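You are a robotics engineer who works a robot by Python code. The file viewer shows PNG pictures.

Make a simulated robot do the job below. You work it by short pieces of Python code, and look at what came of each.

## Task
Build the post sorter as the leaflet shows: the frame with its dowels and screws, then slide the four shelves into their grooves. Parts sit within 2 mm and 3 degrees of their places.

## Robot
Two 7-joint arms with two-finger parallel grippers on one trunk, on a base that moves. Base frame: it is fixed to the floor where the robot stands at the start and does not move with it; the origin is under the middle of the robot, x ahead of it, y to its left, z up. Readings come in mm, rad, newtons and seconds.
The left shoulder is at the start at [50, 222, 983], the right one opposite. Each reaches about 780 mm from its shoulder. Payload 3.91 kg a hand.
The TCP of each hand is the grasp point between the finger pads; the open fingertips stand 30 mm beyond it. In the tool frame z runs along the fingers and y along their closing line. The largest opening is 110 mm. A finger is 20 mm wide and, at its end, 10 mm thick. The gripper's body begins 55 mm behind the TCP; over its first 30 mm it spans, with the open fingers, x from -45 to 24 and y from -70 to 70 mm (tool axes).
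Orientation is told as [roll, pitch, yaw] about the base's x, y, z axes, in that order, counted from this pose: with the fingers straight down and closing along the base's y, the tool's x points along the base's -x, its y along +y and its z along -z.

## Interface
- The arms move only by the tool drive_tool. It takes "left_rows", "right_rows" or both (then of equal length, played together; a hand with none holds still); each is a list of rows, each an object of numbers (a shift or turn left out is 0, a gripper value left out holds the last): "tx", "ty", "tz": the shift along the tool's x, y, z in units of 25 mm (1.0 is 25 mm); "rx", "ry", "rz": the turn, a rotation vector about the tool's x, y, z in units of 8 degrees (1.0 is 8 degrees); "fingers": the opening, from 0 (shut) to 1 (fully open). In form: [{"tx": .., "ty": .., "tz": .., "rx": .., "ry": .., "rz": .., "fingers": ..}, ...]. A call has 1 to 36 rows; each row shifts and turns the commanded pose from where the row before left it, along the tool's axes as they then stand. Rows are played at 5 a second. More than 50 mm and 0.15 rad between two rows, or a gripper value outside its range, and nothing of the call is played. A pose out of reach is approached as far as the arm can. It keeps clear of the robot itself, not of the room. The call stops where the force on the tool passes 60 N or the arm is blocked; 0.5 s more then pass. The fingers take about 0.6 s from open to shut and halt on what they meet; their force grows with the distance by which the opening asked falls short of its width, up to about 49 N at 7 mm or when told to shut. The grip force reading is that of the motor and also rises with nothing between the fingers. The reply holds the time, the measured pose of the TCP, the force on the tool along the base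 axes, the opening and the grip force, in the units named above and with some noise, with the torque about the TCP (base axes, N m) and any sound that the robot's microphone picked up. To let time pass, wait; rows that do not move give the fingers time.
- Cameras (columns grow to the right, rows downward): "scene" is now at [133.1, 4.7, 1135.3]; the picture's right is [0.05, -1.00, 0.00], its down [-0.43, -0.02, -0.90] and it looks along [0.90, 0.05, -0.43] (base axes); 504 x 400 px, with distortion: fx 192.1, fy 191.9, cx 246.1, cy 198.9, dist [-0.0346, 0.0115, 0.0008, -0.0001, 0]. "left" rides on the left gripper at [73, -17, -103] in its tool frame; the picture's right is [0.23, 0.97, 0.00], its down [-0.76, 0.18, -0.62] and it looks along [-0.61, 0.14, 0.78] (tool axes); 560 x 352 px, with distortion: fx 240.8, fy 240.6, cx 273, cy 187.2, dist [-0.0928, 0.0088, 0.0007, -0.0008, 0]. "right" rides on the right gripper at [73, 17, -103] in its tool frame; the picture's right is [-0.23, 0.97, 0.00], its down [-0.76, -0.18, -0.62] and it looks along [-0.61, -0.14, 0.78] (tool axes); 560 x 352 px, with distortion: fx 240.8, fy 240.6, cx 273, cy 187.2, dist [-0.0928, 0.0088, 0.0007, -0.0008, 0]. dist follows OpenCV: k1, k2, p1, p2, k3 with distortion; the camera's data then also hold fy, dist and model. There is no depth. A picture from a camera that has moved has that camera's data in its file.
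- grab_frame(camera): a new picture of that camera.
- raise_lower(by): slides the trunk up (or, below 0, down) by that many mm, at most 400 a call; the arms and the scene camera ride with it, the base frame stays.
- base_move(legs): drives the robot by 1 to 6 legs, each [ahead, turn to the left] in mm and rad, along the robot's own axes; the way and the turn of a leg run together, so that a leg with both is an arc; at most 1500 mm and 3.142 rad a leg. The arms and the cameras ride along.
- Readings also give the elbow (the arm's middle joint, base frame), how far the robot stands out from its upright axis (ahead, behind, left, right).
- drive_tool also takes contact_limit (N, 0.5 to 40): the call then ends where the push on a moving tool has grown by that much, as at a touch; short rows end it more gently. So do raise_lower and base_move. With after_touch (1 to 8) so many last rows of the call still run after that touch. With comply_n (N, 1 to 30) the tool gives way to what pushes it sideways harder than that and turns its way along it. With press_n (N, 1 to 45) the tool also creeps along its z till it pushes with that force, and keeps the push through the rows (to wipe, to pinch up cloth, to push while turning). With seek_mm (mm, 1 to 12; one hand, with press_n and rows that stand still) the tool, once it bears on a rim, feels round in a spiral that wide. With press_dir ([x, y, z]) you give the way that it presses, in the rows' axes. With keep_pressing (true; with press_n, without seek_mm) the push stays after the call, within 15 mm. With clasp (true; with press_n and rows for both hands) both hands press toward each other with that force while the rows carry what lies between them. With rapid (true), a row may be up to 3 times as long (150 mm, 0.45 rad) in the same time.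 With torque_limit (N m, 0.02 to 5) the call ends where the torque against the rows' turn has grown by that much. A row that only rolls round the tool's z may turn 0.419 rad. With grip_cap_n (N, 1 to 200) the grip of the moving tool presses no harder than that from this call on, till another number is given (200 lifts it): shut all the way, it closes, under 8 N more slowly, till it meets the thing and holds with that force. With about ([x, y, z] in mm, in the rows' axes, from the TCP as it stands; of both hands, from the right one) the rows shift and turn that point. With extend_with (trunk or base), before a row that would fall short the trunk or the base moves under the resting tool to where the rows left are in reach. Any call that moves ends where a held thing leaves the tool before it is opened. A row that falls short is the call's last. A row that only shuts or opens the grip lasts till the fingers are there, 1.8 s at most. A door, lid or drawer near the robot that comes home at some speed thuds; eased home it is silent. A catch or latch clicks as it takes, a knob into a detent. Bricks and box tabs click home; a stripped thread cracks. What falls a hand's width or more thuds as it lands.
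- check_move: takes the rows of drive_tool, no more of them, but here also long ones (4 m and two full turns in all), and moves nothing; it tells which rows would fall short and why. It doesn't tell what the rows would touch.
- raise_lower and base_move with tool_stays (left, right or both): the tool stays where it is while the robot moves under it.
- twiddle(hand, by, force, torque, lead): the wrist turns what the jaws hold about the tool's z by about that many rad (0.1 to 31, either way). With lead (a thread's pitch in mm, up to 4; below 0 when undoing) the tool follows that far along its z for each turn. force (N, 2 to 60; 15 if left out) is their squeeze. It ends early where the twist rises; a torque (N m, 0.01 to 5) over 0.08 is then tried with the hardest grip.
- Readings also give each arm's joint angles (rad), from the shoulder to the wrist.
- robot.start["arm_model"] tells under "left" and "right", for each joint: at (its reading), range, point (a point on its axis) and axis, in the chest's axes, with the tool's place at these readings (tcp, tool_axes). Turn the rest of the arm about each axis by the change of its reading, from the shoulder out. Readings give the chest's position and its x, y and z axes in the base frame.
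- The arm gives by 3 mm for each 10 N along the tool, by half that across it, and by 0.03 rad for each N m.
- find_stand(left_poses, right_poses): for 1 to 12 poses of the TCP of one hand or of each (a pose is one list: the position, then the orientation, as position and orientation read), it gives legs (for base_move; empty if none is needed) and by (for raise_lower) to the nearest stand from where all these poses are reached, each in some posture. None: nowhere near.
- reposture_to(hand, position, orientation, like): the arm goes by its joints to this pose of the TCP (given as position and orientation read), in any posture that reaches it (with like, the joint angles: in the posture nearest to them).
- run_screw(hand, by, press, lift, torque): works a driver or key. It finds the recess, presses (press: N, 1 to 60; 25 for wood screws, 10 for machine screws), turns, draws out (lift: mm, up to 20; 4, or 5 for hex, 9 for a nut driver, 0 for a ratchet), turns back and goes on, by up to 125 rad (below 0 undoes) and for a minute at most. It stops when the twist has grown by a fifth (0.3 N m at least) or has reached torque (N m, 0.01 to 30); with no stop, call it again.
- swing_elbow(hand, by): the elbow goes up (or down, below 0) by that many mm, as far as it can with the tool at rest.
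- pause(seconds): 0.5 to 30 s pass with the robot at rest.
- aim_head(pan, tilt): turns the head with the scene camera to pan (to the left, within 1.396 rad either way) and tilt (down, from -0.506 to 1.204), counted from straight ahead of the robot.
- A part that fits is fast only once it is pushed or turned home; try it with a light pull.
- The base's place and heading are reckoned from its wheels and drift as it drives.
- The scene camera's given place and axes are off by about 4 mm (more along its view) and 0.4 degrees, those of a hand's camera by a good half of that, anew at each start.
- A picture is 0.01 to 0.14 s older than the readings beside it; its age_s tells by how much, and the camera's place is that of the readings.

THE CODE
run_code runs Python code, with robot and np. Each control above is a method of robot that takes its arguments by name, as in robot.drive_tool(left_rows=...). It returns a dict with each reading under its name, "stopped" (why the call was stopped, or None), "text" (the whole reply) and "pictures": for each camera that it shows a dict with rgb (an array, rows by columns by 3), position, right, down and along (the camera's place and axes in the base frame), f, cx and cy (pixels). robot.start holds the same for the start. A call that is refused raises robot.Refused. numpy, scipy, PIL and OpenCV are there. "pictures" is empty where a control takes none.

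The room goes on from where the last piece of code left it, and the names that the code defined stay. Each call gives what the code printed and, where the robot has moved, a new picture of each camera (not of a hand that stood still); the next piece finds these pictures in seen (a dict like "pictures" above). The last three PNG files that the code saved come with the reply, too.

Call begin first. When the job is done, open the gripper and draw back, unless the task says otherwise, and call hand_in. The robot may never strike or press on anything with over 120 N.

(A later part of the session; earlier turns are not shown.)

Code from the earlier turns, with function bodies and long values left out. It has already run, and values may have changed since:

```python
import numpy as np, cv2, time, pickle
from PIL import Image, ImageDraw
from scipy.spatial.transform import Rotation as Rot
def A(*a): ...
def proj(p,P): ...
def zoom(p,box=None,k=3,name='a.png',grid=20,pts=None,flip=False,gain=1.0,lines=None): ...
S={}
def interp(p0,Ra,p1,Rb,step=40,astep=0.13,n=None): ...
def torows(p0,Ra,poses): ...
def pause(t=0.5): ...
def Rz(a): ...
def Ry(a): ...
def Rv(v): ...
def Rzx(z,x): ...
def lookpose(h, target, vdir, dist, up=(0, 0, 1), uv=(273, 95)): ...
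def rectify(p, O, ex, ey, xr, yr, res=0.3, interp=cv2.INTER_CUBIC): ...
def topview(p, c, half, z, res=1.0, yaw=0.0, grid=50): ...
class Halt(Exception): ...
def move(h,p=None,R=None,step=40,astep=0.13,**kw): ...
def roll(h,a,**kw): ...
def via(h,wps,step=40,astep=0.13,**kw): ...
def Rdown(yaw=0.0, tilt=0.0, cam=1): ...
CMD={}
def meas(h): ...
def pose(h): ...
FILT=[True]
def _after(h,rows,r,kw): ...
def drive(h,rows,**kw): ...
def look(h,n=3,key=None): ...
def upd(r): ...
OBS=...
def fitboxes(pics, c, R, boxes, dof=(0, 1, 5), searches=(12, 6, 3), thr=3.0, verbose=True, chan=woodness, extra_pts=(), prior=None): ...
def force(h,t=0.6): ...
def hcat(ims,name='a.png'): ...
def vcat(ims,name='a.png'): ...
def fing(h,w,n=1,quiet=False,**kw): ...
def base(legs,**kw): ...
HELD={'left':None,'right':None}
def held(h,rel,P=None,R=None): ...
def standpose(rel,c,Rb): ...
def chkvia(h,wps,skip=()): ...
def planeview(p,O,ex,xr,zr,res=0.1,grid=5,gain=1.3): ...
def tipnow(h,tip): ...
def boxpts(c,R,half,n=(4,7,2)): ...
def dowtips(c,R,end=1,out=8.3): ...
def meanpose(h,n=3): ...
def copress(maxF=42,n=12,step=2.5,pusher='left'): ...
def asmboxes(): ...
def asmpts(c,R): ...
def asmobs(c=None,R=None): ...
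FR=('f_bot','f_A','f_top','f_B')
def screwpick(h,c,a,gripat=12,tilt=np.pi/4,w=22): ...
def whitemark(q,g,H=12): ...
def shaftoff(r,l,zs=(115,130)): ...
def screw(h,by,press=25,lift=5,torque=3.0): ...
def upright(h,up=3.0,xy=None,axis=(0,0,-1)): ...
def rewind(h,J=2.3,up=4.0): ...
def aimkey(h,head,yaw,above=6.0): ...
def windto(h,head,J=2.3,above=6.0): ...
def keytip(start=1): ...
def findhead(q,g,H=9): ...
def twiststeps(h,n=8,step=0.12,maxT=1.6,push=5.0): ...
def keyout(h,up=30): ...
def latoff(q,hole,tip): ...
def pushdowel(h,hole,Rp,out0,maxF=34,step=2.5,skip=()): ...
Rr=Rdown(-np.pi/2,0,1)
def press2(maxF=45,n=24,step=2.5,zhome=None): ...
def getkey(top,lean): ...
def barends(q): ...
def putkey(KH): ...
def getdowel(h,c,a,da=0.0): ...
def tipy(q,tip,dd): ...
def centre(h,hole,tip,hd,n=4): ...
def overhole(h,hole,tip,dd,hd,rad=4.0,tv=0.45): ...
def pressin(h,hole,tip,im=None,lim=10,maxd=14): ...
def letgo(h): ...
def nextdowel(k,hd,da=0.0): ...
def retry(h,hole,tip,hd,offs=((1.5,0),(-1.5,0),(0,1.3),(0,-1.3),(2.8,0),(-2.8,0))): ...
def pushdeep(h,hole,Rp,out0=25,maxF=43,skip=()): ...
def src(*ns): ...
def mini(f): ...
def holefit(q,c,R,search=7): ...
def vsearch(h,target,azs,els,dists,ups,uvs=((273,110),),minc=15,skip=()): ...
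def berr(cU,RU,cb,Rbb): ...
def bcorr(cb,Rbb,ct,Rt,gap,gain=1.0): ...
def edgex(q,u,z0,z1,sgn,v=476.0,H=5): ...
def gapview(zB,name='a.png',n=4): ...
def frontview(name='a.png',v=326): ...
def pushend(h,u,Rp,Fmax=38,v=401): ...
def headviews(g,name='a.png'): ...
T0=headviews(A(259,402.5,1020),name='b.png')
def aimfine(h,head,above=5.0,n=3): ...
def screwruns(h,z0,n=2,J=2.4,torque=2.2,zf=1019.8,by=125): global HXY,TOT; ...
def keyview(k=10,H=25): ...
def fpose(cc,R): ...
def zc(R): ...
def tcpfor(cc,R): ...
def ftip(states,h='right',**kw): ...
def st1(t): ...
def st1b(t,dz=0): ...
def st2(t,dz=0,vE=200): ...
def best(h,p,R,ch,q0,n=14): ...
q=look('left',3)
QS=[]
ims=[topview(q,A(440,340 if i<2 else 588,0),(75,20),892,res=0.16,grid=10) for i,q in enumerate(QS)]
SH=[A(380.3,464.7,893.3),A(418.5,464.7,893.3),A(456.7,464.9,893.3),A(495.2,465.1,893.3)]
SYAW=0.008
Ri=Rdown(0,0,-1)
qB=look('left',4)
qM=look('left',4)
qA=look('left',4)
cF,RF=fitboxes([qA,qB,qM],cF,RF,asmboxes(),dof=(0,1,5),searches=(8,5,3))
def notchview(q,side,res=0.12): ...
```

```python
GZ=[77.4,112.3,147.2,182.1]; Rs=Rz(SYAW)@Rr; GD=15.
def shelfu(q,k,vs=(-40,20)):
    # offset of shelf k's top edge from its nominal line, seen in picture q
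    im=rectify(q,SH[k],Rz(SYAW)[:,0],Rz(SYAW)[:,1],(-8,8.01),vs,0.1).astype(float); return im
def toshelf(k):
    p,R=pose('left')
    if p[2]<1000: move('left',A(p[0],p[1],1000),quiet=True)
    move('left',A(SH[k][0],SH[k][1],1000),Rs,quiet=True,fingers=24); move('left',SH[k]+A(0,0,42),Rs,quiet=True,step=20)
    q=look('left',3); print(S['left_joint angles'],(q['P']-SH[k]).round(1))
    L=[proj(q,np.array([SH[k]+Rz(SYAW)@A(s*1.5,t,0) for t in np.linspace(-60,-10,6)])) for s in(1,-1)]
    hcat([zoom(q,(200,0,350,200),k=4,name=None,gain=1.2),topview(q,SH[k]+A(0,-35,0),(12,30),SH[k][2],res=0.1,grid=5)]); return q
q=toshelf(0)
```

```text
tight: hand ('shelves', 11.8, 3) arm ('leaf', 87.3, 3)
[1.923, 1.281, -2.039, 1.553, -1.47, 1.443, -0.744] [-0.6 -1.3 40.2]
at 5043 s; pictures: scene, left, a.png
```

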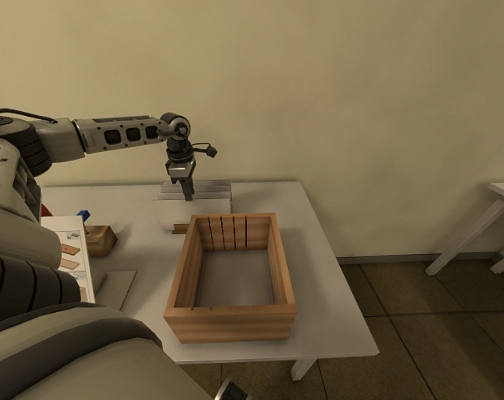

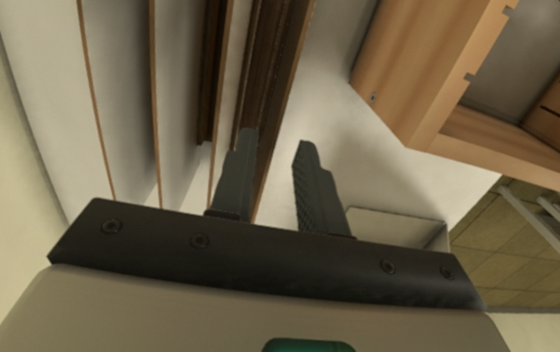

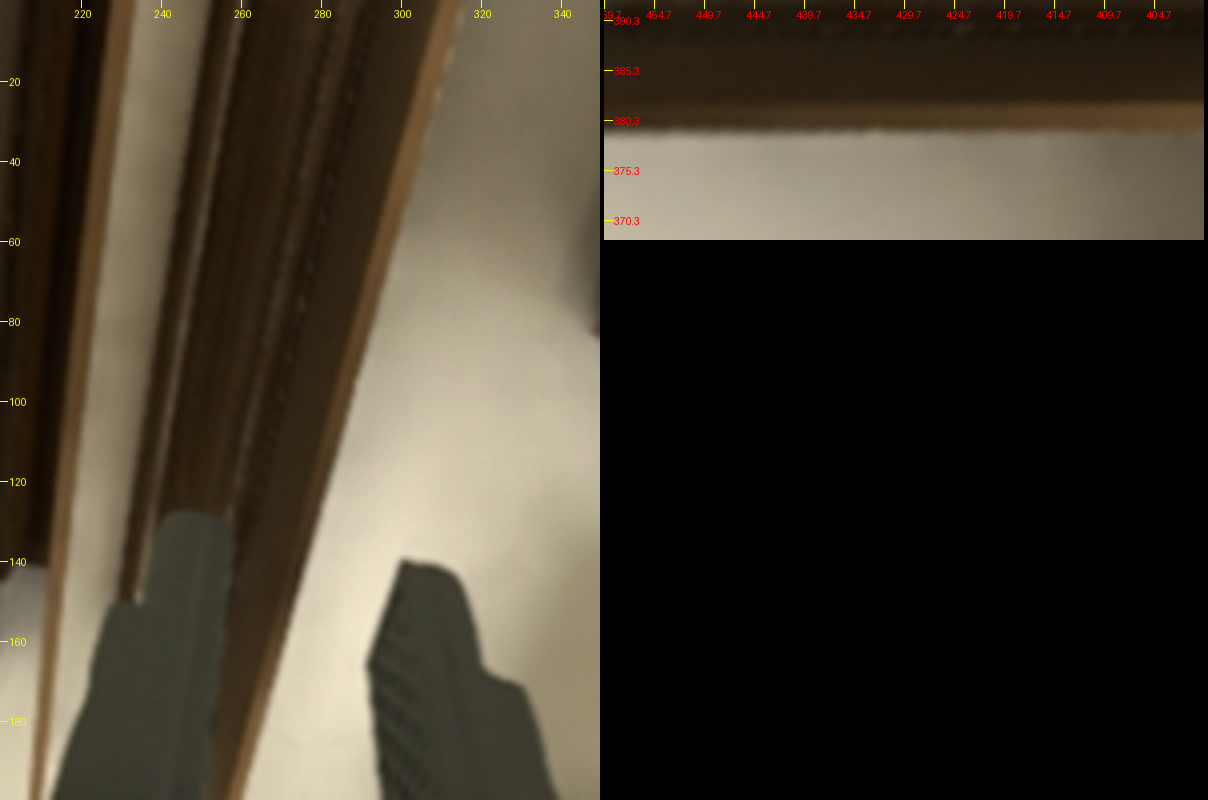

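```python
SBOX=A(125,1.5,70)
def settle(h,p,R=None,n=3,tol=0.5,skip=(),w=(1,1,1)):
    for i in range(n):
        P,Rm=meanpose(h,3); e=(A(p)-P)*A(w); er=A(0,0,0) if R is None else Rot.from_matrix(R@Rm.T).as_rotvec()
        if np.linalg.norm(e)<tol and np.linalg.norm(er)<0.004: break
        p0,R0=pose(h); move(h,p0+0.7*e,Rv(0.7*er)@R0,quiet=True,skip=skip)
    return P,Rm
def takeshelf(k):
    global relS
    sk=('shelves','rack'); g=SH[k]-A(0,0,GD)
    move('left',g,Rs,quiet=True,step=10,skip=sk,fingers=17,contact_limit=5)
    if S['stopped']: raise Halt('touched')
    P,Rm=settle('left',g,Rs,skip=sk,tol=0.7); print('at',(P-g).round(1),Rot.from_matrix(Rm@Rs.T).as_rotvec().round(4))
    fing('left',8,2,quiet=True,grip_cap_n=200); fing('left',0,3)
    P,Rm=meanpose('left',3); c=Rm.T@(SH[k]-A(0,0,70)-P); c[1]=0; zt=Rm.T@A(0,0,-1); zt[1]=0; relS=(c,Rzx(zt,(1,0,0))); print('shelf in tool',c.round(1),zt.round(4))
    p,R=pose('left'); r=move('left',p+A(0,0,45),step=6,skip=sk,contact_limit=6)
    if r['stopped']: raise Halt('lift')
    move('left',A(p[0],p[1],1050),step=25,skip=sk); HELD['left']=boxpts(relS[0],relS[1],SBOX,n=(7,2,4))
takeshelf(0); print(force('left'))
```

```text
at [-1.1  1.3 -0.6] [ 0.    -0.001 -0.   ]
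L p [381.5 463.9 878.8] o [0.001 0.    1.578] F [0.1 0.  0. ] T [0.022 0.083 0.02 ] w 2.1 g 49.0 
shelf in tool [-0.8  0.  55.5] [0. 0. 1.]
L p [381.3 466.5 922.6] o [-0.001  0.002  1.578] F [ 0.1  0.5 -1.6] T [-0.021  0.008  0.02 ] w 2.1 g 48.6 
L p [ 380.   466.7 1051.9] o [0.001 0.    1.578] F [ 0.1 -0.6 -1. ] T [ 0.021 -0.008 -0.05 ] w 2.1 g 49.8 
(array([-0.3,  0.1, -0.8]), array([ 0.042, -0.016,  0.01 ]))
at 5059 s; pictures: scene, left
```

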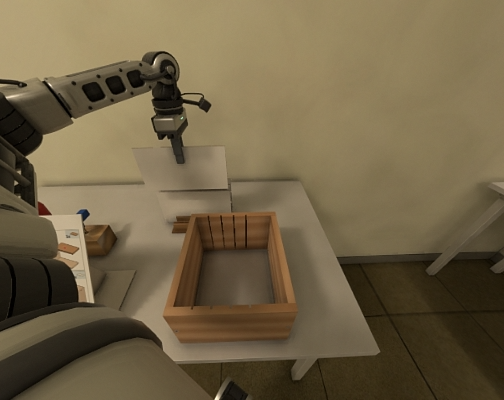

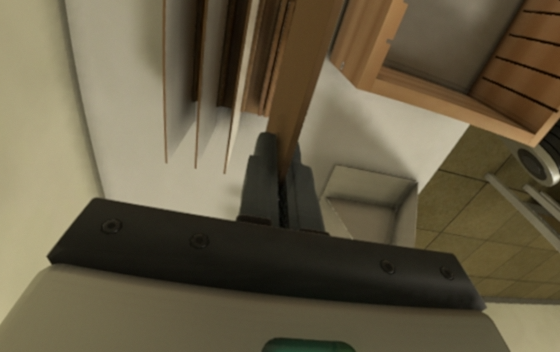

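```python
MS=np.array([[0,0,1],[1,0,0],[0,1,0]],float)
def shelfgoal(k,depth,tilt=0.):
    # the middle of the shelf's lower edge stands depth under the front face; tilt>0: the A corner is lower
    R=RF@MS@Ry(-tilt); e=cF+RF@A(-75+depth,0,GZ[k]); return e-R@A(0,0,70),R
def stool(c,R): return standpose(relS,c,R)
def corners(P=None,Rm=None):
    c,R=held('left',relS,P,Rm); return np.array([RF.T@(c+R@A(s*125,0,70)-cF)+A(75,0,0) for s in(1,-1)])  # depth, lateral, groove coordinate
c,R=shelfgoal(0,-10); pS,RS=stool(c,R); print(pS,RS.round(3)); print(shelfgoal(0,0,0.02)[1]@A(125,0,0))
via('left',[(A(250,380,1052),Rz(-0.8)@Rs),(pS+A(0,0,15),RS)],quiet=True); move('left',pS,RS,step=8,quiet=True,skip=FR); print(S['left_joint angles'],corners().round(1))
c,R=held('left',relS); OBS['sh']=(c,R,SBOX)
print(S['right_joint angles'],S['right_position'])
o3=vsearch('right',A(164,288,902),(1.57,1.35),(0.35,0.55),(190,230),((0,0,1),(0,0,-1)),uvs=((273,100),(273,70)),minc=12)
```

```text
[ 162.861  287.75  1035.501] [[-1.    -0.003 -0.   ]
 [-0.003  1.     0.   ]
 [-0.     0.    -1.   ]]
[-124.974   -0.4     -2.5  ]
[2.105, 0.918, -1.831, 2.154, -1.21, 1.543, -1.367] [[  -8.5  125.3   77.5]
 [  -8.  -124.7   78.8]]
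[2.416, 1.035, -2.206, 2.08, -1.164, 1.494, 2.461] [ -64.6  -93.9 1041.5]
0 (1.57, 0.35, 190, (0, 0, 1), (273, 100), 'sh', 12.5, 'leftbody', 106.0) [ 1.5  0.1 -1.7  1.4 -0.7  1.   1.7]
1 (1.57, 0.35, 190, (0, 0, 1), (273, 70), 'sh', 12.7, 'leftbody', 117.9) [ 1.5  0.2 -1.7  1.4 -0.7  1.   1.6]
2 (1.57, 0.35, 230, (0, 0, 1), (273, 100), 'f_bot', 38.0, 'leftbody', 143.4) [ 1.6  0.2 -1.7  1.4 -0.7  1.   1.6]
3 (1.57, 0.35, 230, (0, 0, 1), (273, 70), 'sh', 50.3, 'leftbody', 155.1) [ 1.6  0.2 -1.7  1.4 -0.6  1.   1.6]
4 (1.57, 0.55, 230, (0, 0, 1), (273, 100), 'leftbody', 28.1, 'leftbody', 100.4) [ 1.7  0.1 -1.8  1.4 -0.8  1.   1.8]
5 (1.57, 0.55, 230, (0, 0, 1), (273, 70), 'leftbody', 22.6, 'leftbody', 112.5) [ 1.7  0.2 -1.7  1.4 -0.7  1.   1.8]
6 (1.35, 0.35, 190, (0, 0, 1), (273, 100), 'sh', 14.5, 'leftbody', 101.9) [ 1.6  0.2 -1.8  1.6 -0.9  0.7  2. ]
7 (1.35, 0.35, 190, (0, 0, 1), (273, 70), 'sh', 12.5, 'leftbody', 113.9) [ 1.5  0.3 -1.7  1.6 -0.8  0.7  1.9]
8 (1.35, 0.35, 230, (0, 0, 1), (273, 100), 'f_bot', 38.3, 'leftbody', 139.2) [ 1.6  0.3 -1.8  1.7 -0.8  0.8  1.9]
9 (1.35, 0.35, 230, (0, 0, 1), (273, 70), 'sh', 49.0, 'leftbody', 151.0) [ 1.6  0.4 -1.7  1.7 -0.7  0.7  1.8]
10 (1.35, 0.55, 230, (0, 0, 1), (273, 100), 'leftbody', 27.9, 'leftbody', 96.4) [ 1.8  0.2 -1.8  1.6 -0.9  0.8  2.1]
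11 (1.35, 0.55, 230, (0, 0, 1), (273, 70), 'leftbody', 22.1, 'leftbody', 108.5) [ 1.7  0.3 -1.8  1.6 -0.8  0.8  2.1]
at 5063 s; pictures: scene, left
```

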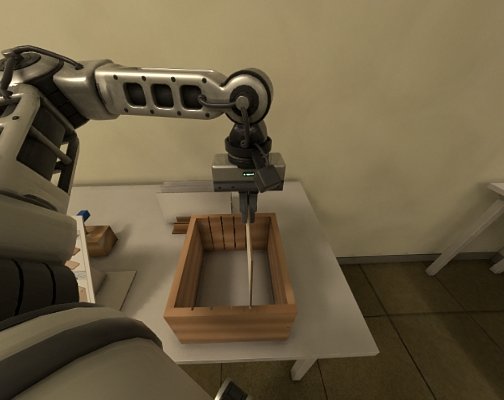

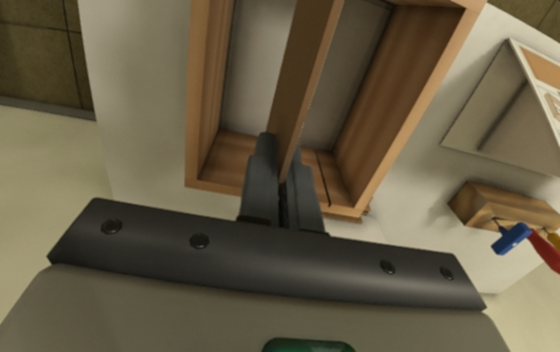

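```python
o=o3[2]; VO=(o[9],o[10]); print(VO[0])
chkvia('right',[(A(80,20,1020),VO[1]),VO]); via('right',[(A(80,20,1020),VO[1]),VO],fingers=5,quiet=True); print(S['right_joint angles'])
def cornerviews(k,q=None,name='a.png',res=0.07,zr=(-8,18),H=14,q2=None):
    q=q or look('right',5); ims=[]
    for s in(1,-1):
        O=cF+RF@A(-75,s*125,GZ[k]-1.5); im=rectify(q,O,-RF[:,1],RF[:,0],(-H,H),(-zr[1],-zr[0]),res)
        I=Image.fromarray(np.clip(im*1.5,0,255).astype(np.uint8)); D=ImageDraw.Draw(I)
        for g in range(-10,11,5): D.line([((g+H)/res,0),((g+H)/res,12)],fill=(255,255,0)); D.text(((g+H)/res-5,13),str(g),fill=(255,0,0))
        for g in range(-5,16,5): D.line([(0,(zr[1]-g)/res),(15,(zr[1]-g)/res)],fill=(255,255,0)); D.text((17,(zr[1]-g)/res-5),str(g),fill=(255,0,0))
        ims.append(I)
    hcat(ims,name); return q
q=cornerviews(0); print(corners(*meanpose('left',2)).round(1))
```

```text
[163.845 199.197 975.067]
16 (('f_bot', 38.0, 15), ('leftbody', 143.3, 15)) every row is in reach
[1.648, 0.195, -1.808, 1.379, -0.555, 0.99, 1.557]
[[  -8.3  125.4   77.5]
 [  -7.8 -124.6   78.8]]
at 5068 s; pictures: scene, right, a.png
```

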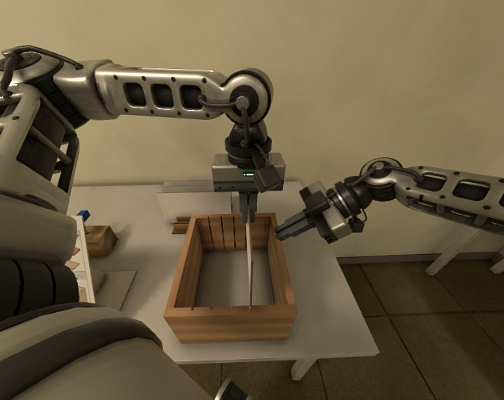

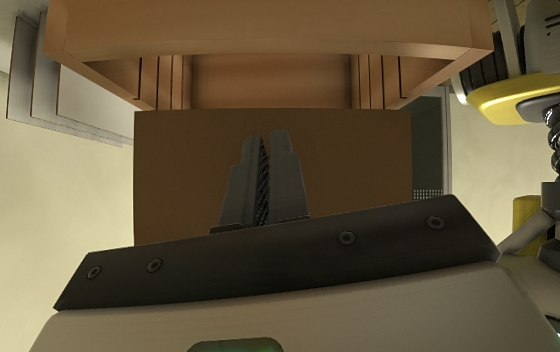

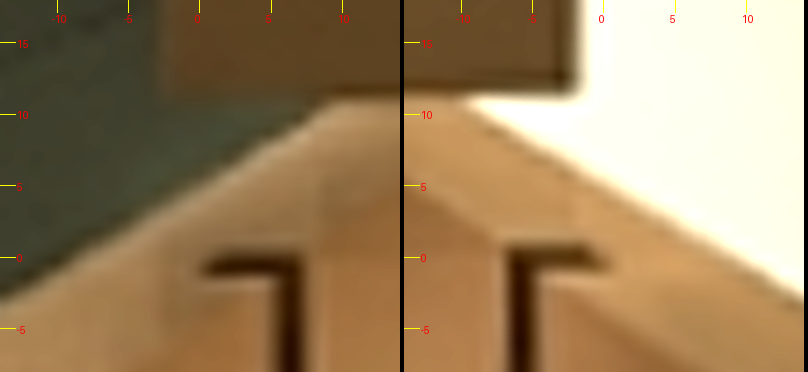

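```python
V2=lookpose('right',A(164,288,975),(0,1,-0.05),250,up=(0,0,1),uv=(273,110)); move('right',*V2,quiet=True)
q=look('right',5); ims=[]
for s in(1,-1):
    O=cF+RF@A(-75,s*125,GZ[0]-1.5)
    ims.append(planeview(q,A(O[0],O[1],0),-RF[:,1],(-12,12),(890,920),res=0.08)); ims.append(planeview(q,A(O[0],O[1],0),-RF[:,1],(-12,12),(1035,1065),res=0.08))
hcat(ims); print(meanpose('left',2)[0])
```

```text
[ 163.1  288.1 1033.7]
at 5071 s; pictures: scene, right, a.png
```

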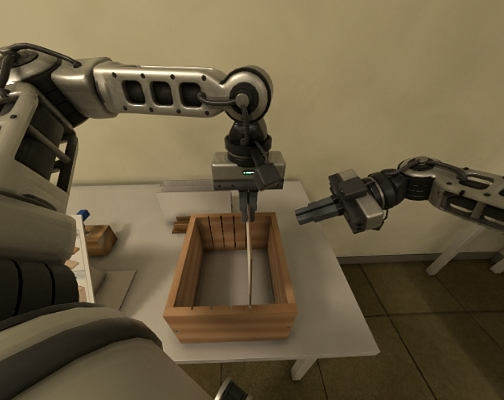

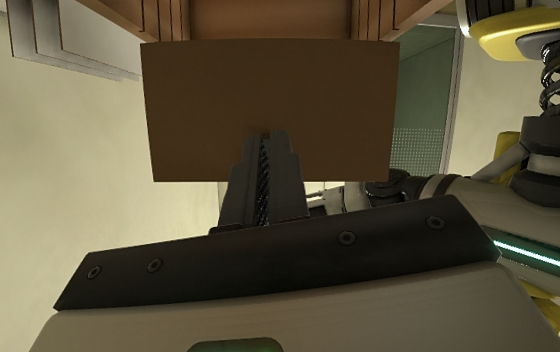

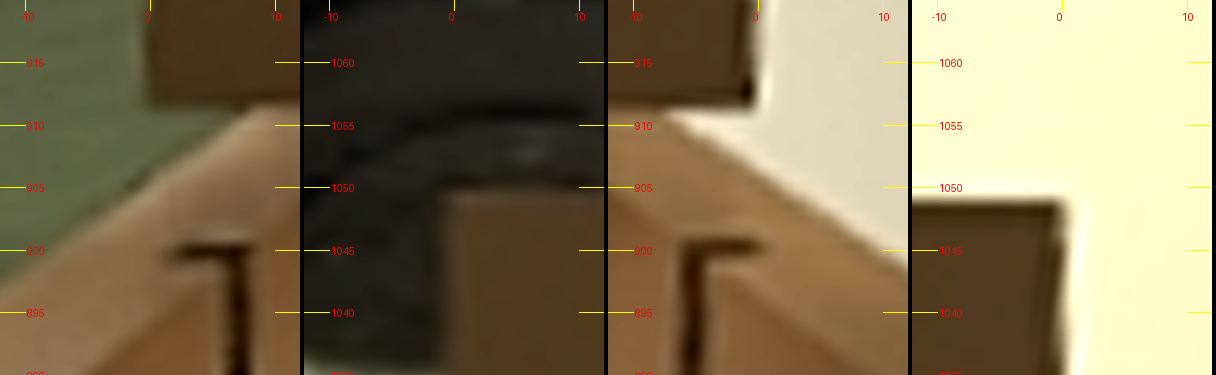

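```python
SBOX=A(125,1.5,69); relS=(A(0.6,0,53.8),np.eye(3))
def shelfgoal(k,depth,tilt=0.,lat=0.,dn=0.,yaw=0.):
    R=RF@MS@Rz(yaw)@Ry(-tilt); e=cF+RF@A(-75+depth,lat,GZ[k]+dn); return e-R@A(0,0,69),R
def corners(P=None,Rm=None):
    c,R=held('left',relS,P,Rm); return np.array([RF.T@(c+R@A(s*125,0,69)-cF)+A(75,0,0) for s in(1,-1)])
def ft():
    P,Rm=meas('left'); return Rm.T@S['left_ft_force'],Rm.T@S['left_torque']
def stepL(d=(0,0,0),rv=(0,0,0),about=None,hold=2,n=1):
    # d, rv in the frame's axes (depth, lateral, groove coordinate); turn about a point given in the tool frame
    p,R=pose('left'); R1=Rv(RF@A(rv))@R; a=A(0,0,0) if about is None else A(about); p1=p+R@a+RF@A(d)-R1@a
    FILT[0]=False
    try: drive('left',torows(p,R,interp(p,R,p1,R1,n=n))+[{}]*hold)
    finally: FILT[0]=True
    return ft()
def show(tag=''):
    F,T=ft(); print(tag,'A',corners()[0].round(1),'B',corners()[1].round(1),'F',F.round(1),'T',(T-T0).round(2))
move('right',*VO,quiet=True); OBS.pop('sh',None)
pS,RS=stool(*shelfgoal(0,-7,0.024,lat=-2.0)); move('left',pS,RS,step=4,quiet=True,skip=FR); settle('left',pS,RS,skip=FR,tol=0.6)
pause(1.0); T0=ft()[1].copy(); print(T0); show('start'); mini(_after)
q=cornerviews(0); qs=look('scene',5); m=proj(qs,cF+RF@A(-75,123,GZ[0])).astype(int); zoom(qs,(m[0]-20,m[1]-25,m[0]+20,m[1]+15),k=14,name='b.png',gain=1.3)
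```

```text
[-0.004 -0.03  -0.03 ]
start A [ -4.1 122.4  76.5] B [ -11.1 -127.5   77. ] F [0.  0.1 1.4] T [0. 0. 0.]
_after : r 'stopped' 'out of reach' r 'text' any kw <code object <genexpr> at 0x7f ('press_n', 'comply_n', 'about () () sync h () ; applyrows CMD h 0 CMD h 1 rows () =p, R CMD h 2 =n any <code object <genexpr> at 0x7f rows () () =moved meas h () =pm, Rm moved FILT 0 np linalg norm|self S h '_ft_force' + () 2.5 bool(<) ERR append|self h, pm p - Rot from_matrix|self Rm, R T @ () as_rotvec|self () dict kw () () ; max 1 n 1 + / 0.1 () =g np linalg norm|self pm, p - () 6 bool(>) print '!! cmd off' pm, p - () ; 0.8 =g 0 =n p, g pm, p - * + =p Rv g Rot from_matrix|self Rm, R T @ () as_rotvec|self () * () R @ =R, n 1 += =n p, R n CMD h
at 5081 s; pictures: scene, right, left, a.png, b.png
```

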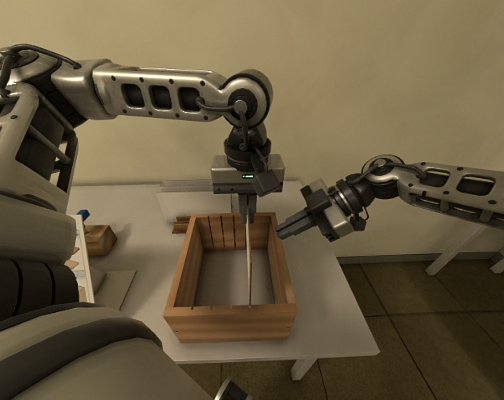

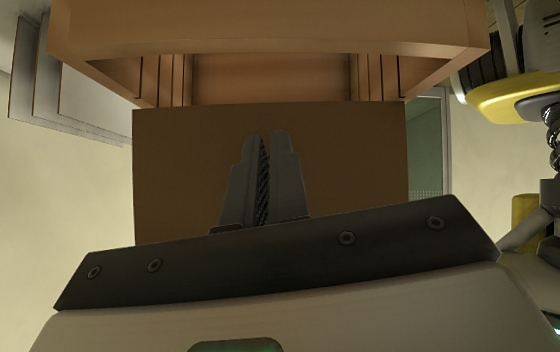

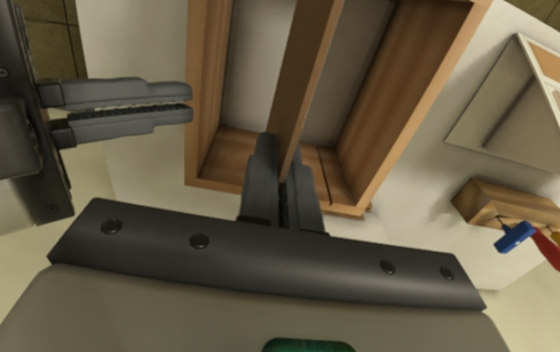

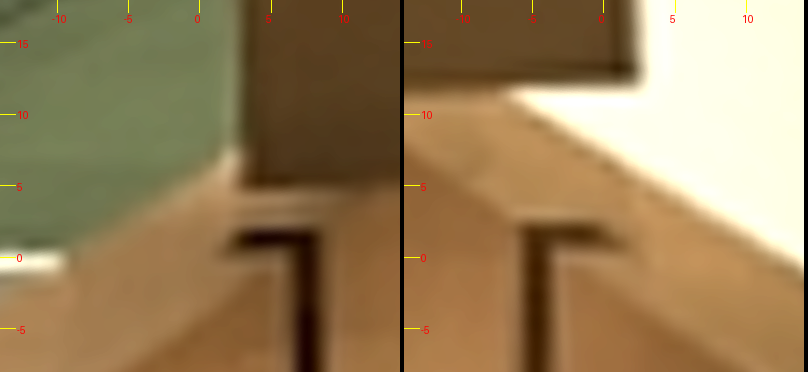

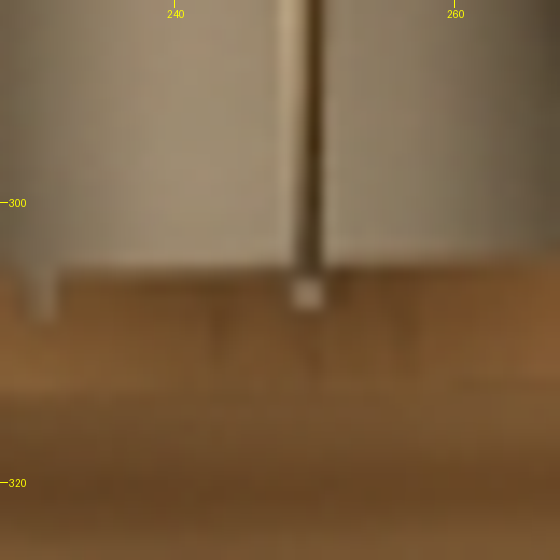

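```python
for i in range(9):
    F,T=stepL((1,0,0)); show(i)
    if abs((T-T0)[1])>0.2: break
def headview(k,name='b.png'):
    qs=look('scene',5); ims=[]
    for s in(1,-1):
        m=proj(qs,cF+RF@A(-75,s*123,GZ[k])).astype(int); ims.append(zoom(qs,(m[0]-16,m[1]-20,m[0]+16,m[1]+12),k=12,name=None,gain=1.3))
    hcat(ims,name)
q=cornerviews(0); headview(0)
```

```text
0 A [ -4.2 122.4  76.7] B [ -11.2 -127.5   76.8] F [0.7 0.2 1. ] T [-0.02  0.02  0.01]
1 A [ -2.7 123.1  78.1] B [  -9.7 -126.8   78.2] F [0.1 1.3 0.8] T [0.02 0.02 0.02]
2 A [ -2.8 123.   77.9] B [  -9.8 -126.9   78.4] F [0.7 0.4 0.2] T [-0.01  0.02 -0.01]
3 A [ -0.5 123.4  78.2] B [  -7.5 -126.5   78.3] F [0.7 0.1 1.1] T [-0.01  0.06  0.04]
4 A [ -0.3 123.1  78.1] B [  -7.3 -126.8   78.2] F [0.2 0.5 1. ] T [-0.02  0.04  0.03]
5 A [  2.1 122.3  77.8] B [  -4.6 -127.6   78.4] F [1.2 0.6 1.3] T [0.   0.04 0.01]
6 A [  2.  122.8  78.3] B [  -4.7 -127.1   79.1] F [ 0.1 -0.3  0.9] T [0.   0.03 0.02]
7 A [  3.  122.2  75.7] B [  -3.7 -127.7   76.2] F [ 1.5 -0.3  1.1] T [0.01 0.01 0.02]
8 A [  4.4 122.1  76.4] B [  -2.1 -127.8   76.7] F [0.4 1.5 0.2] T [0.   0.03 0.04]
at 5088 s; pictures: scene, left, a.png, b.png
```

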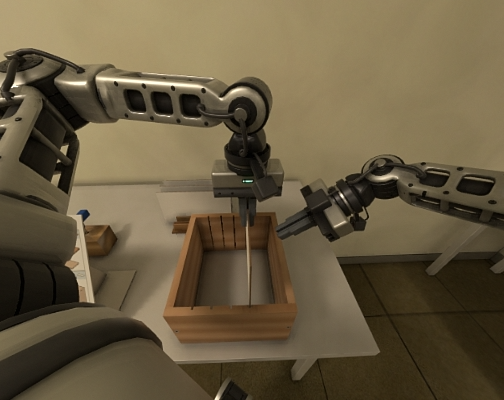

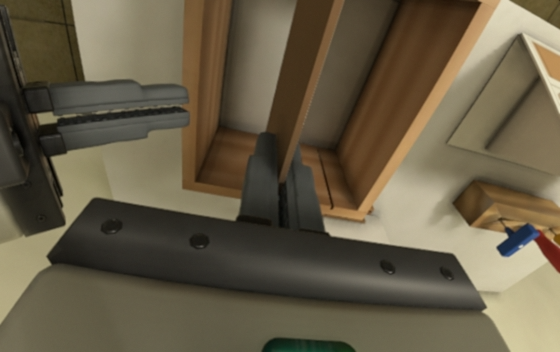

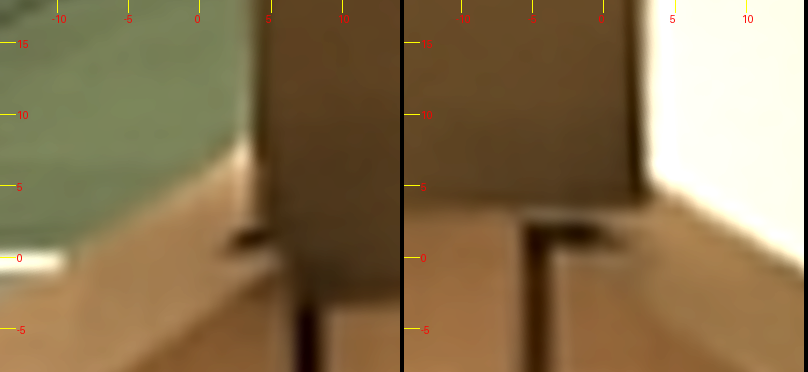

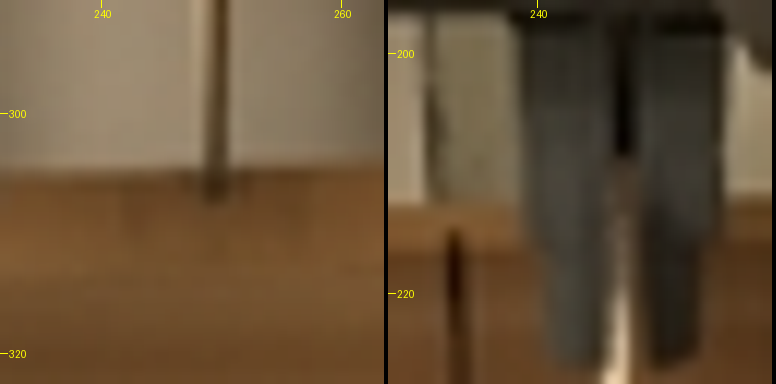

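```python
for i in range(3):
    F,T=stepL((0,0.8,0)); show('lat')
    if abs((T-T0)[1])>0.15: break
q=cornerviews(0,name='b.png')
for i in range(7):
    F,T=stepL((1,0,0)); show(i)
    if abs((T-T0)[1])>0.25: break
q=cornerviews(0)
```

```text
lat A [  4.9 121.4  76.4] B [  -1.8 -128.5   76.7] F [-0.6 -0.2  0.1] T [-0.02  0.02  0.02]
lat A [  4.6 123.6  76.9] B [  -1.9 -126.3   77. ] F [ 0.2 -0.5  0.4] T [-0.  0. -0.]
lat A [  4.3 124.9  77. ] B [  -2.2 -125.    77.1] F [ 0.7 -0.4  0.9] T [ 0.    0.02 -0.  ]
0 A [  4.6 124.8  77. ] B [  -1.9 -125.1   77.1] F [-0.3  0.7  1.1] T [-0.01  0.    0.02]
1 A [  6.1 123.8  76.3] B [  -0.4 -126.1   76.4] F [-0.4 -0.3  0.8] T [-0.01  0.05 -0.02]
2 A [  6.4 123.8  76.3] B [  -0.1 -126.1   76.4] F [ 0.5 -0.4  0.3] T [0.03 0.04 0.07]
3 A [  9. 125.  76.] B [   1.3 -124.9   76.3] F [-0.1  0.7 -0.2] T [-0.04 -0.07  0.01]
4 A [  9.6 125.1  76. ] B [   1.3 -124.8   76.3] F [ 1.6  0.2 -1.6] T [ 0.01 -0.15  0.02]
5 A [ 10.8 124.4  78. ] B [   1.1 -125.4   78.5] F [ 0.9 -0.5 -3.3] T [ 0.01 -0.29 -0.01]
at 5095 s; pictures: scene, left, b.png, a.png
```

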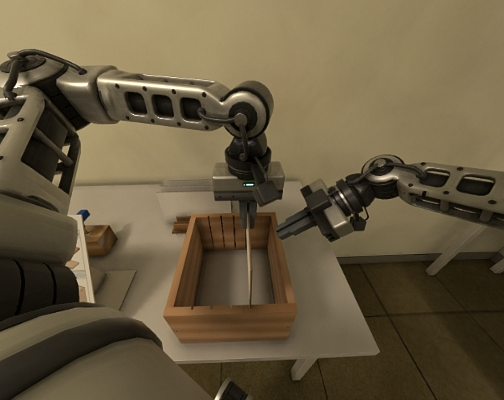

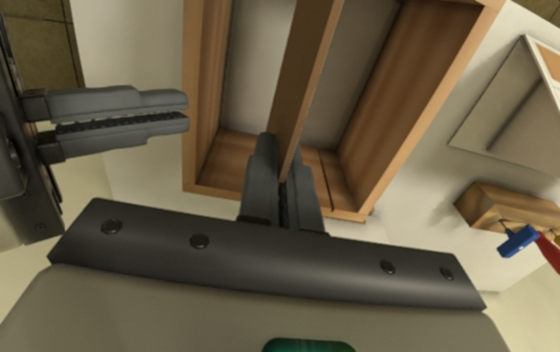

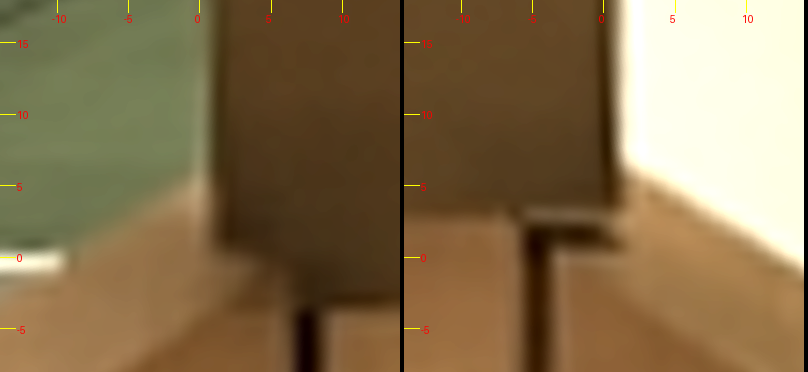

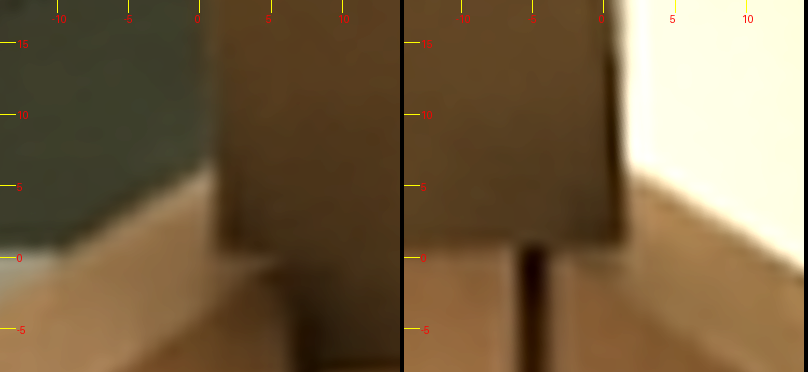

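```python
CA=relS[0]+A(125,0,69); CB=relS[0]+A(-125,0,69)
def inB(): return (ft()[1]-T0)[1]>-0.1 and corners()[1][0]>1.5
for i in range(2):
    F,T=stepL((0,0.7,0)); show('lat')
    if inB(): break
if not inB():
  for sgn,n in((1,4),(-1,8),(1,4)):
    for i in range(n):
        F,T=stepL((0,0,0),(sgn*0.0028,0,0),about=CA); show('yaw%d'%sgn)
        if inB(): break
    if inB(): break
q=cornerviews(0)
```

```text
lat A [ 11.7 124.4  78. ] B [   1.2 -125.4   78.8] F [ 1.9  0.3 -3. ] T [-0.   -0.38  0.05]
lat A [ 11.7 124.4  78. ] B [   1.2 -125.4   78.8] F [ 1.1  0.6 -3.3] T [-0.04 -0.37  0.  ]
yaw1 A [ 10.9 122.9  78.2] B [   0.1 -126.9   79. ] F [-0.6 -0.2 -1.3] T [-0.03 -0.46 -0.01]
yaw1 A [ 10.9 123.1  79.4] B [   0.1 -126.7   78.2] F [-1.4  1.8 -2.3] T [-0.04 -0.55 -0.05]
yaw1 A [ 11.  123.1  79.4] B [   0.2 -126.7   78.2] F [-0.8  0.2 -2.9] T [-0.06 -0.55 -0.07]
yaw1 A [ 12.3 123.3  77.8] B [   0.5 -126.5   77.4] F [-0.9  1.  -4. ] T [-0.13 -0.63 -0.08]
yaw-1 A [ 11.3 123.6  78.6] B [   0.8 -126.2   77.2] F [ 0.3  1.1 -3.2] T [-0.09 -0.52 -0.11]
yaw-1 A [ 11.3 123.6  78.7] B [   0.8 -126.2   77.3] F [-0.1  0.4 -3.1] T [-0.12 -0.56 -0.09]
yaw-1 A [ 11.4 123.8  78.7] B [   0.9 -126.    77.3] F [-2.   0.4 -2.8] T [-0.07 -0.53 -0.05]
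yaw-1 A [ 11.  123.7  76.8] B [   0.8 -126.1   76.8] F [-0.9 -1.2 -2.6] T [-0.02 -0.5   0.1 ]
yaw-1 A [ 10.7 123.7  77. ] B [   0.7 -126.1   77.3] F [-0.1 -0.9 -3.5] T [ 0.09 -0.52  0.09]
yaw-1 A [ 10.8 123.2  77.6] B [   0.8 -126.6   77.9] F [-0.6 -1.2 -3.1] T [ 0.08 -0.47  0.1 ]
yaw-1 A [ 11.8 123.1  77.7] B [   0.8 -126.6   78. ] F [-0.6 -0.7 -3.2] T [ 0.12 -0.58  0.12]
yaw-1 A [ 10.9 124.8  77.3] B [   0.7 -125.    77.9] F [-1.3 -0.9 -2.5] T [ 0.17 -0.43  0.21]
yaw1 A [ 11.4 124.9  77.2] B [   3.1 -124.9   78.5] F [-3.8 -1.1  0.7] T [ 0.08 -0.18  0.16]
yaw1 A [ 11.4 124.9  77. ] B [   3.1 -124.9   78.3] F [-3.1 -0.7 -0.3] T [ 0.05 -0.22  0.13]
yaw1 A [ 11.2 125.   76.6] B [   3.5 -124.9   78.2] F [-3.8  0.3 -0.8] T [ 0.   -0.23  0.08]
yaw1 A [ 11.5 124.8  77.9] B [   3.8 -125.1   78.7] F [-3.8  1.2 -0.5] T [-0.08 -0.2   0.09]
at 5109 s; pictures: scene, a.png
```

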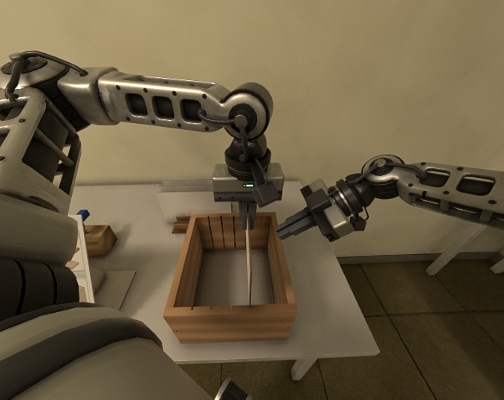

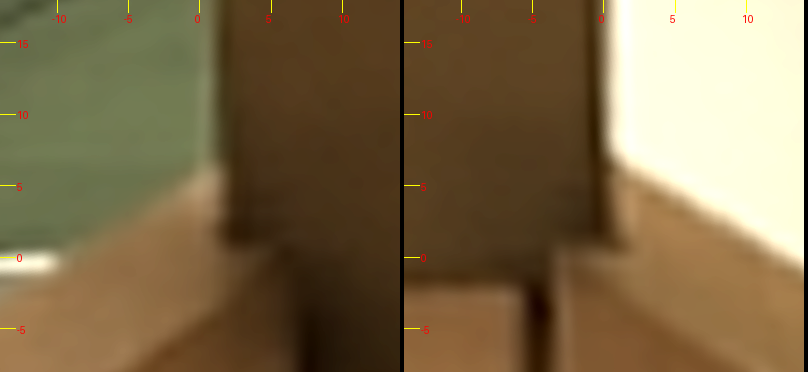

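```python
def yieldstep(dd=0.,rz=0.,g=0.8):
    F,T=ft(); T=T-T0; M=RF.T@meas('left')[1]
    return stepL(M@A(F[0]*0.15*g,F[1]*0.15*g,0)+A(dd,0,0),M@(T*0.03*g)+A(0,0,rz),n=max(1,int(dd/3)))
for i in range(4):
    yieldstep(2.0,0.005); show(i)
for i in range(6):
    F,T=yieldstep(3.0); show(i)
    if F[2]<-5: break
q=cornerviews(0)
```

```text
0 A [ 13.7 124.9  78.3] B [   5.7 -125.    78.1] F [-2.4 -0.4 -0.3] T [ 0.03 -0.15  0.07]
1 A [ 16.2 125.7  77.4] B [   8.9 -124.2   77.5] F [-2.2  0.9  0.2] T [-0.07 -0.12 -0.01]
2 A [ 16.9 123.   76.3] B [  10.2 -126.9   76.6] F [-1.  -0.   0.6] T [-0.   -0.03  0.01]
3 A [ 18.7 125.5  78.5] B [  13.2 -124.4   77.3] F [-2.1  0.1 -0.1] T [ 0.   -0.05 -0.12]
0 A [ 20.8 125.3  77.9] B [  15.3 -124.6   77. ] F [ 0.1 -0.   1. ] T [ 0.01  0.02 -0.02]
1 A [ 24.  124.3  78.1] B [  18.  -125.6   77.2] F [-2.5 -0.6 -0.8] T [-0.01 -0.07 -0.02]
2 A [ 24.5 125.4  78.2] B [  19.  -124.5   77.2] F [-1.8  1.7 -4.1] T [-0.11 -0.04 -0.06]
3 A [ 26.5 123.8  77.8] B [  20.7 -126.1   77.3] F [ -2.9   1.5 -10.3] T [-0.15  0.15 -0.01]
at 5115 s; pictures: scene, left, a.png
```

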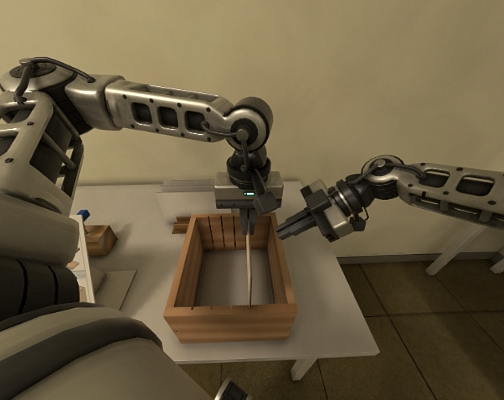

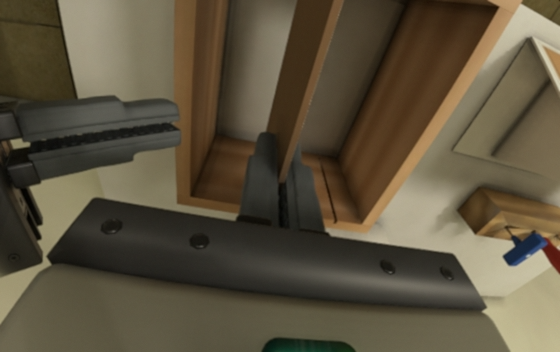

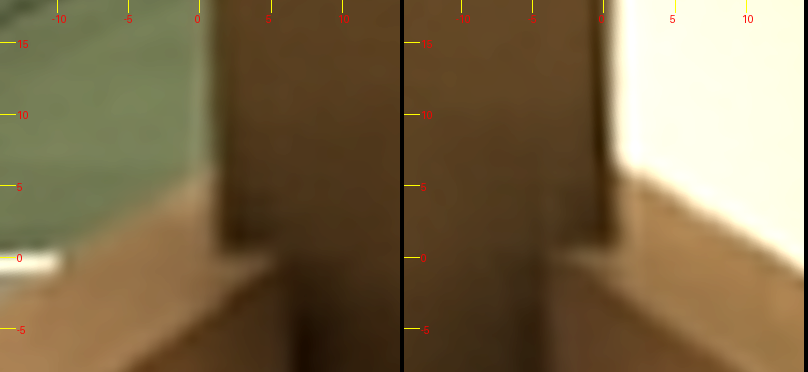

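```python
CM=relS[0]+A(0,0,69)
stepL((-3,0,0)); show('up')
for i in range(4):
    cs=corners(*meanpose('left',2)); tl=(cs[0][0]-cs[1][0])/250
    if abs(tl)<0.0025: break
    stepL((0,0,0),(0,0,np.clip(tl*0.8,-0.01,0.01)),about=CM); show('lev')
for i in range(3):
    F,T=ft(); stepL((0,np.clip(F[0]*0.2,-0.8,0.8),np.clip(F[1]*0.3,-0.6,0.6))); show('side')
for i in range(4):
    F,T=ft(); F,T=stepL((3,np.clip(F[0]*0.15,-0.6,0.6),np.clip(F[1]*0.2,-0.6,0.6))); show(i)
    if F[2]<-5: break
```

```text
up A [ 26.6 123.8  77.8] B [  20.8 -126.1   77.3] F [-1.2  1.5 -2.5] T [-0.1  -0.05 -0.09]
lev A [ 26.7 123.8  77.8] B [  20.9 -126.1   77.3] F [-0.4  0.4 -2.5] T [-0.07 -0.21 -0.01]
lev A [ 25.9 123.5  77.2] B [  24.1 -126.5   76.8] F [-0.5  0.2  0.2] T [ 0.02 -0.02  0.03]
lev A [ 24.2 124.8  78.3] B [  24.7 -125.2   77.4] F [-0.   0.2  0.5] T [-0.01 -0.03  0.05]
side A [ 24.2 124.8  78.4] B [  24.7 -125.2   77.5] F [ 0.2 -0.4  1.5] T [-0.02 -0.01  0.05]
side A [ 24.2 124.8  78.4] B [  24.7 -125.2   77.5] F [-0.7  0.2  0.4] T [-0.   -0.03  0.01]
side A [ 24.2 124.8  78.4] B [  24.7 -125.2   77.5] F [0.1 0.1 1. ] T [-0.01 -0.04  0.03]
0 A [ 27.5 124.9  77.3] B [  27.5 -125.1   77.9] F [-2.2 -0.4 -0.4] T [-0.02 -0.1   0.07]
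1 A [ 31.6 124.8  78.5] B [  32.1 -125.2   78.3] F [-0.9  0.4  1.3] T [ 0.09 -0.04 -0.03]
2 A [ 34.4 125.   79.6] B [  35.4 -125.    79.4] F [-0.8 -0.3 -0.3] T [ 0.05 -0.02 -0.02]
3 A [ 35.  124.9  78.6] B [  36.  -125.1   78.4] F [ 0.  -0.4 -0.1] T [ 0.07  0.03 -0.03]
at 5126 s; pictures: scene, left
```

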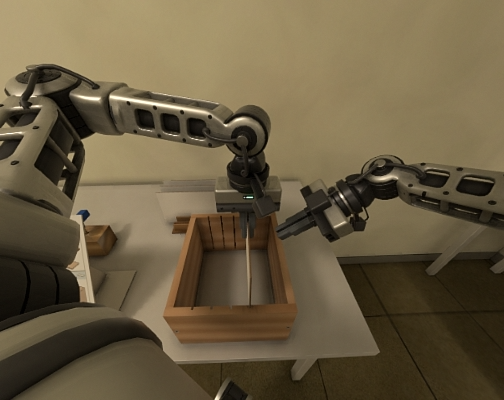

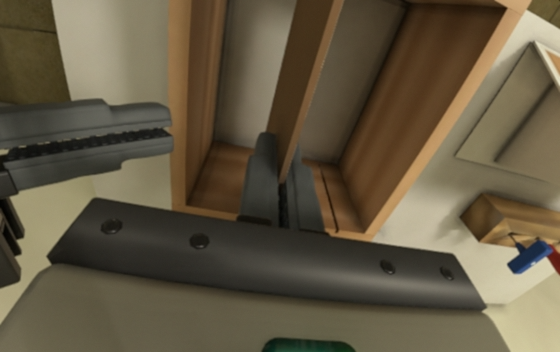

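```python
VFAR=(VO[0]+A(0,-70,-5),VO[1]); move('right',*VFAR,quiet=True)
def slidehome(maxn=45):
    for i in range(maxn):
        dep=corners()[:,0].mean(); dd=4.0 if dep<130 else 1.2
        F,T=ft(); T=T-T0; M=RF.T@meas('left')[1]
        F,T=stepL(M@A(np.clip(F[0]*0.15,-0.6,0.6),np.clip(F[1]*0.15,-0.6,0.6),0)+A(dd,0,0),M@np.clip(T*0.015,-0.003,0.003),n=2,hold=1)
        if i%4==0 or F[2]<-3 or dep>128: show(i)
        if F[2]<-6: return
slidehome()
```

```text
0 A [ 40.2 124.1  78.8] B [  41.2 -125.9   78.6] F [ 0.3 -0.5  0.3] T [0.02 0.09 0.05]
4 A [ 55.6 124.8  79. ] B [  56.6 -125.2   79.3] F [-0.6  0.3 -0.1] T [ 0.02 -0.    0.02]
8 A [ 70.6 124.8  76.7] B [  72.4 -125.2   77.3] F [-0.6 -1.9 -0.1] T [ 0.03 -0.03 -0.01]
12 A [ 86.7 125.7  77.1] B [  89.5 -124.3   76.9] F [0.1 0.3 1. ] T [0.03 0.03 0.02]
16 A [102.8 124.5  77.8] B [ 105.  -125.5   77.4] F [ 0.2 -0.6  0.6] T [0.05 0.07 0.  ]
20 A [121.1 125.2  77.3] B [ 122.9 -124.8   77.3] F [0.4 0.3 0.8] T [-0.1   0.01 -0.08]
24 A [132.  124.   77.6] B [ 133.  -126.    77.4] F [ 0.1  1.3 -0.5] T [ 0.04  0.03 -0.01]
25 A [134.8 123.6  78.6] B [ 135.3 -126.4   78.4] F [1.7 0.8 0.8] T [ 0.01 -0.    0.04]
26 A [136.2 124.5  77.2] B [ 136.7 -125.5   77. ] F [-0.5 -0.1  1.4] T [0.   0.03 0.02]
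27 A [136.6 124.5  77.2] B [ 137.1 -125.5   77. ] F [ 0.5 -0.2  1.1] T [ 0.03 -0.01 -0.01]
28 A [137.  125.2  78.3] B [ 138.2 -124.8   79.1] F [ 0.2 -1.4  0.1] T [-0.04  0.01 -0.  ]
29 A [137.  125.2  78.8] B [ 138.2 -124.8   79.1] F [ 0.7 -3.   0.4] T [-0.06  0.04 -0.06]
30 A [138.4 125.   78.8] B [ 139.2 -125.    79.1] F [-0.1 -0.9  1. ] T [-0.05  0.04 -0.07]
31 A [139.6 125.5  77.2] B [ 140.4 -124.5   77.5] F [-2.4  0.8 -3.1] T [-0.05  0.15  0.02]
32 A [139.6 125.5  77.2] B [ 140.4 -124.5   77.5] F [-1.7  1.8 -7.9] T [-0.1   0.08 -0.05]
at 5152 s; pictures: scene, right, left
```

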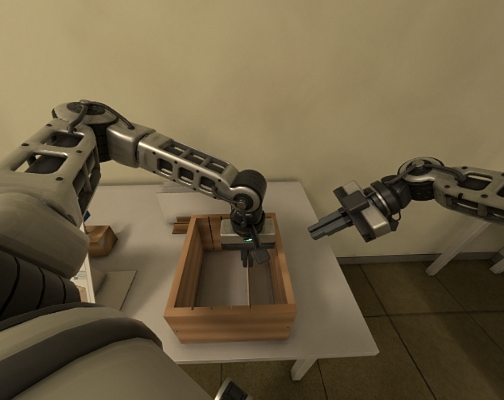

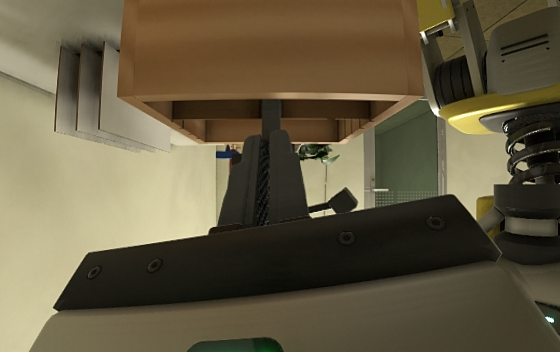

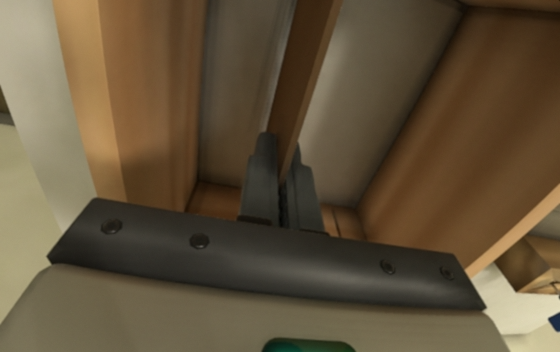

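```python
def letshelf():
    stepL((2,0,0)); show('firm'); stepL((-3.5,0,0)); show('eased')
    fing('left',16,3,quiet=True); HELD['left']=None; P,Rm=meas('left'); CMD['left']=[P,Rm,1]
    move('left',P+A(0,0,60),step=10,skip=FR,quiet=True,contact_limit=6); move('left',A(215,325,1060),Ri,quiet=True,fingers=100)
    global cF,RF
    q=look('left',4); move('left',A(325,325,975),Ri,quiet=True); qB=look('left',4); move('left',A(110,325,975),Ri,quiet=True); qA=look('left',4)
    c0=cF.copy(); cF,RF=fitboxes([qA,qB,q],cF,RF,asmboxes(),dof=(0,1,5),searches=(5,3)); asmobs(cF,RF); print('moved',(cF-c0).round(1),'yaw',round(np.arctan2(RF[1,2],RF[0,2])-np.pi/2,4))
    vcat([notchview(qB,-1),notchview(qA,1)]); zoom(q,(100,0,460,230),k=3,name='b.png')
letshelf()
```

```text
firm A [139.6 125.5  77.2] B [ 140.4 -124.5   77.5] F [-0.2  1.9 -9.9] T [-0.1   0.09 -0.04]
eased A [139.6 125.5  77.3] B [ 140.4 -124.5   77.6] F [ 0.1  0.3 -2.9] T [-0.05  0.01  0.01]
code381:9: UserWarning: Gimbal lock detected. Setting third angle to zero since it is not possible to uniquely determine all angles.
  letshelf()
fit [164.2 210.4 825. ] rot [-1.578  1.571  0.   ] n 106 med 0.33 sd [0.08 0.06 0.06]
moved [0.2 0.1 0. ] yaw 0.0069
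at 5163 s; pictures: scene, left, a.png, b.png
```

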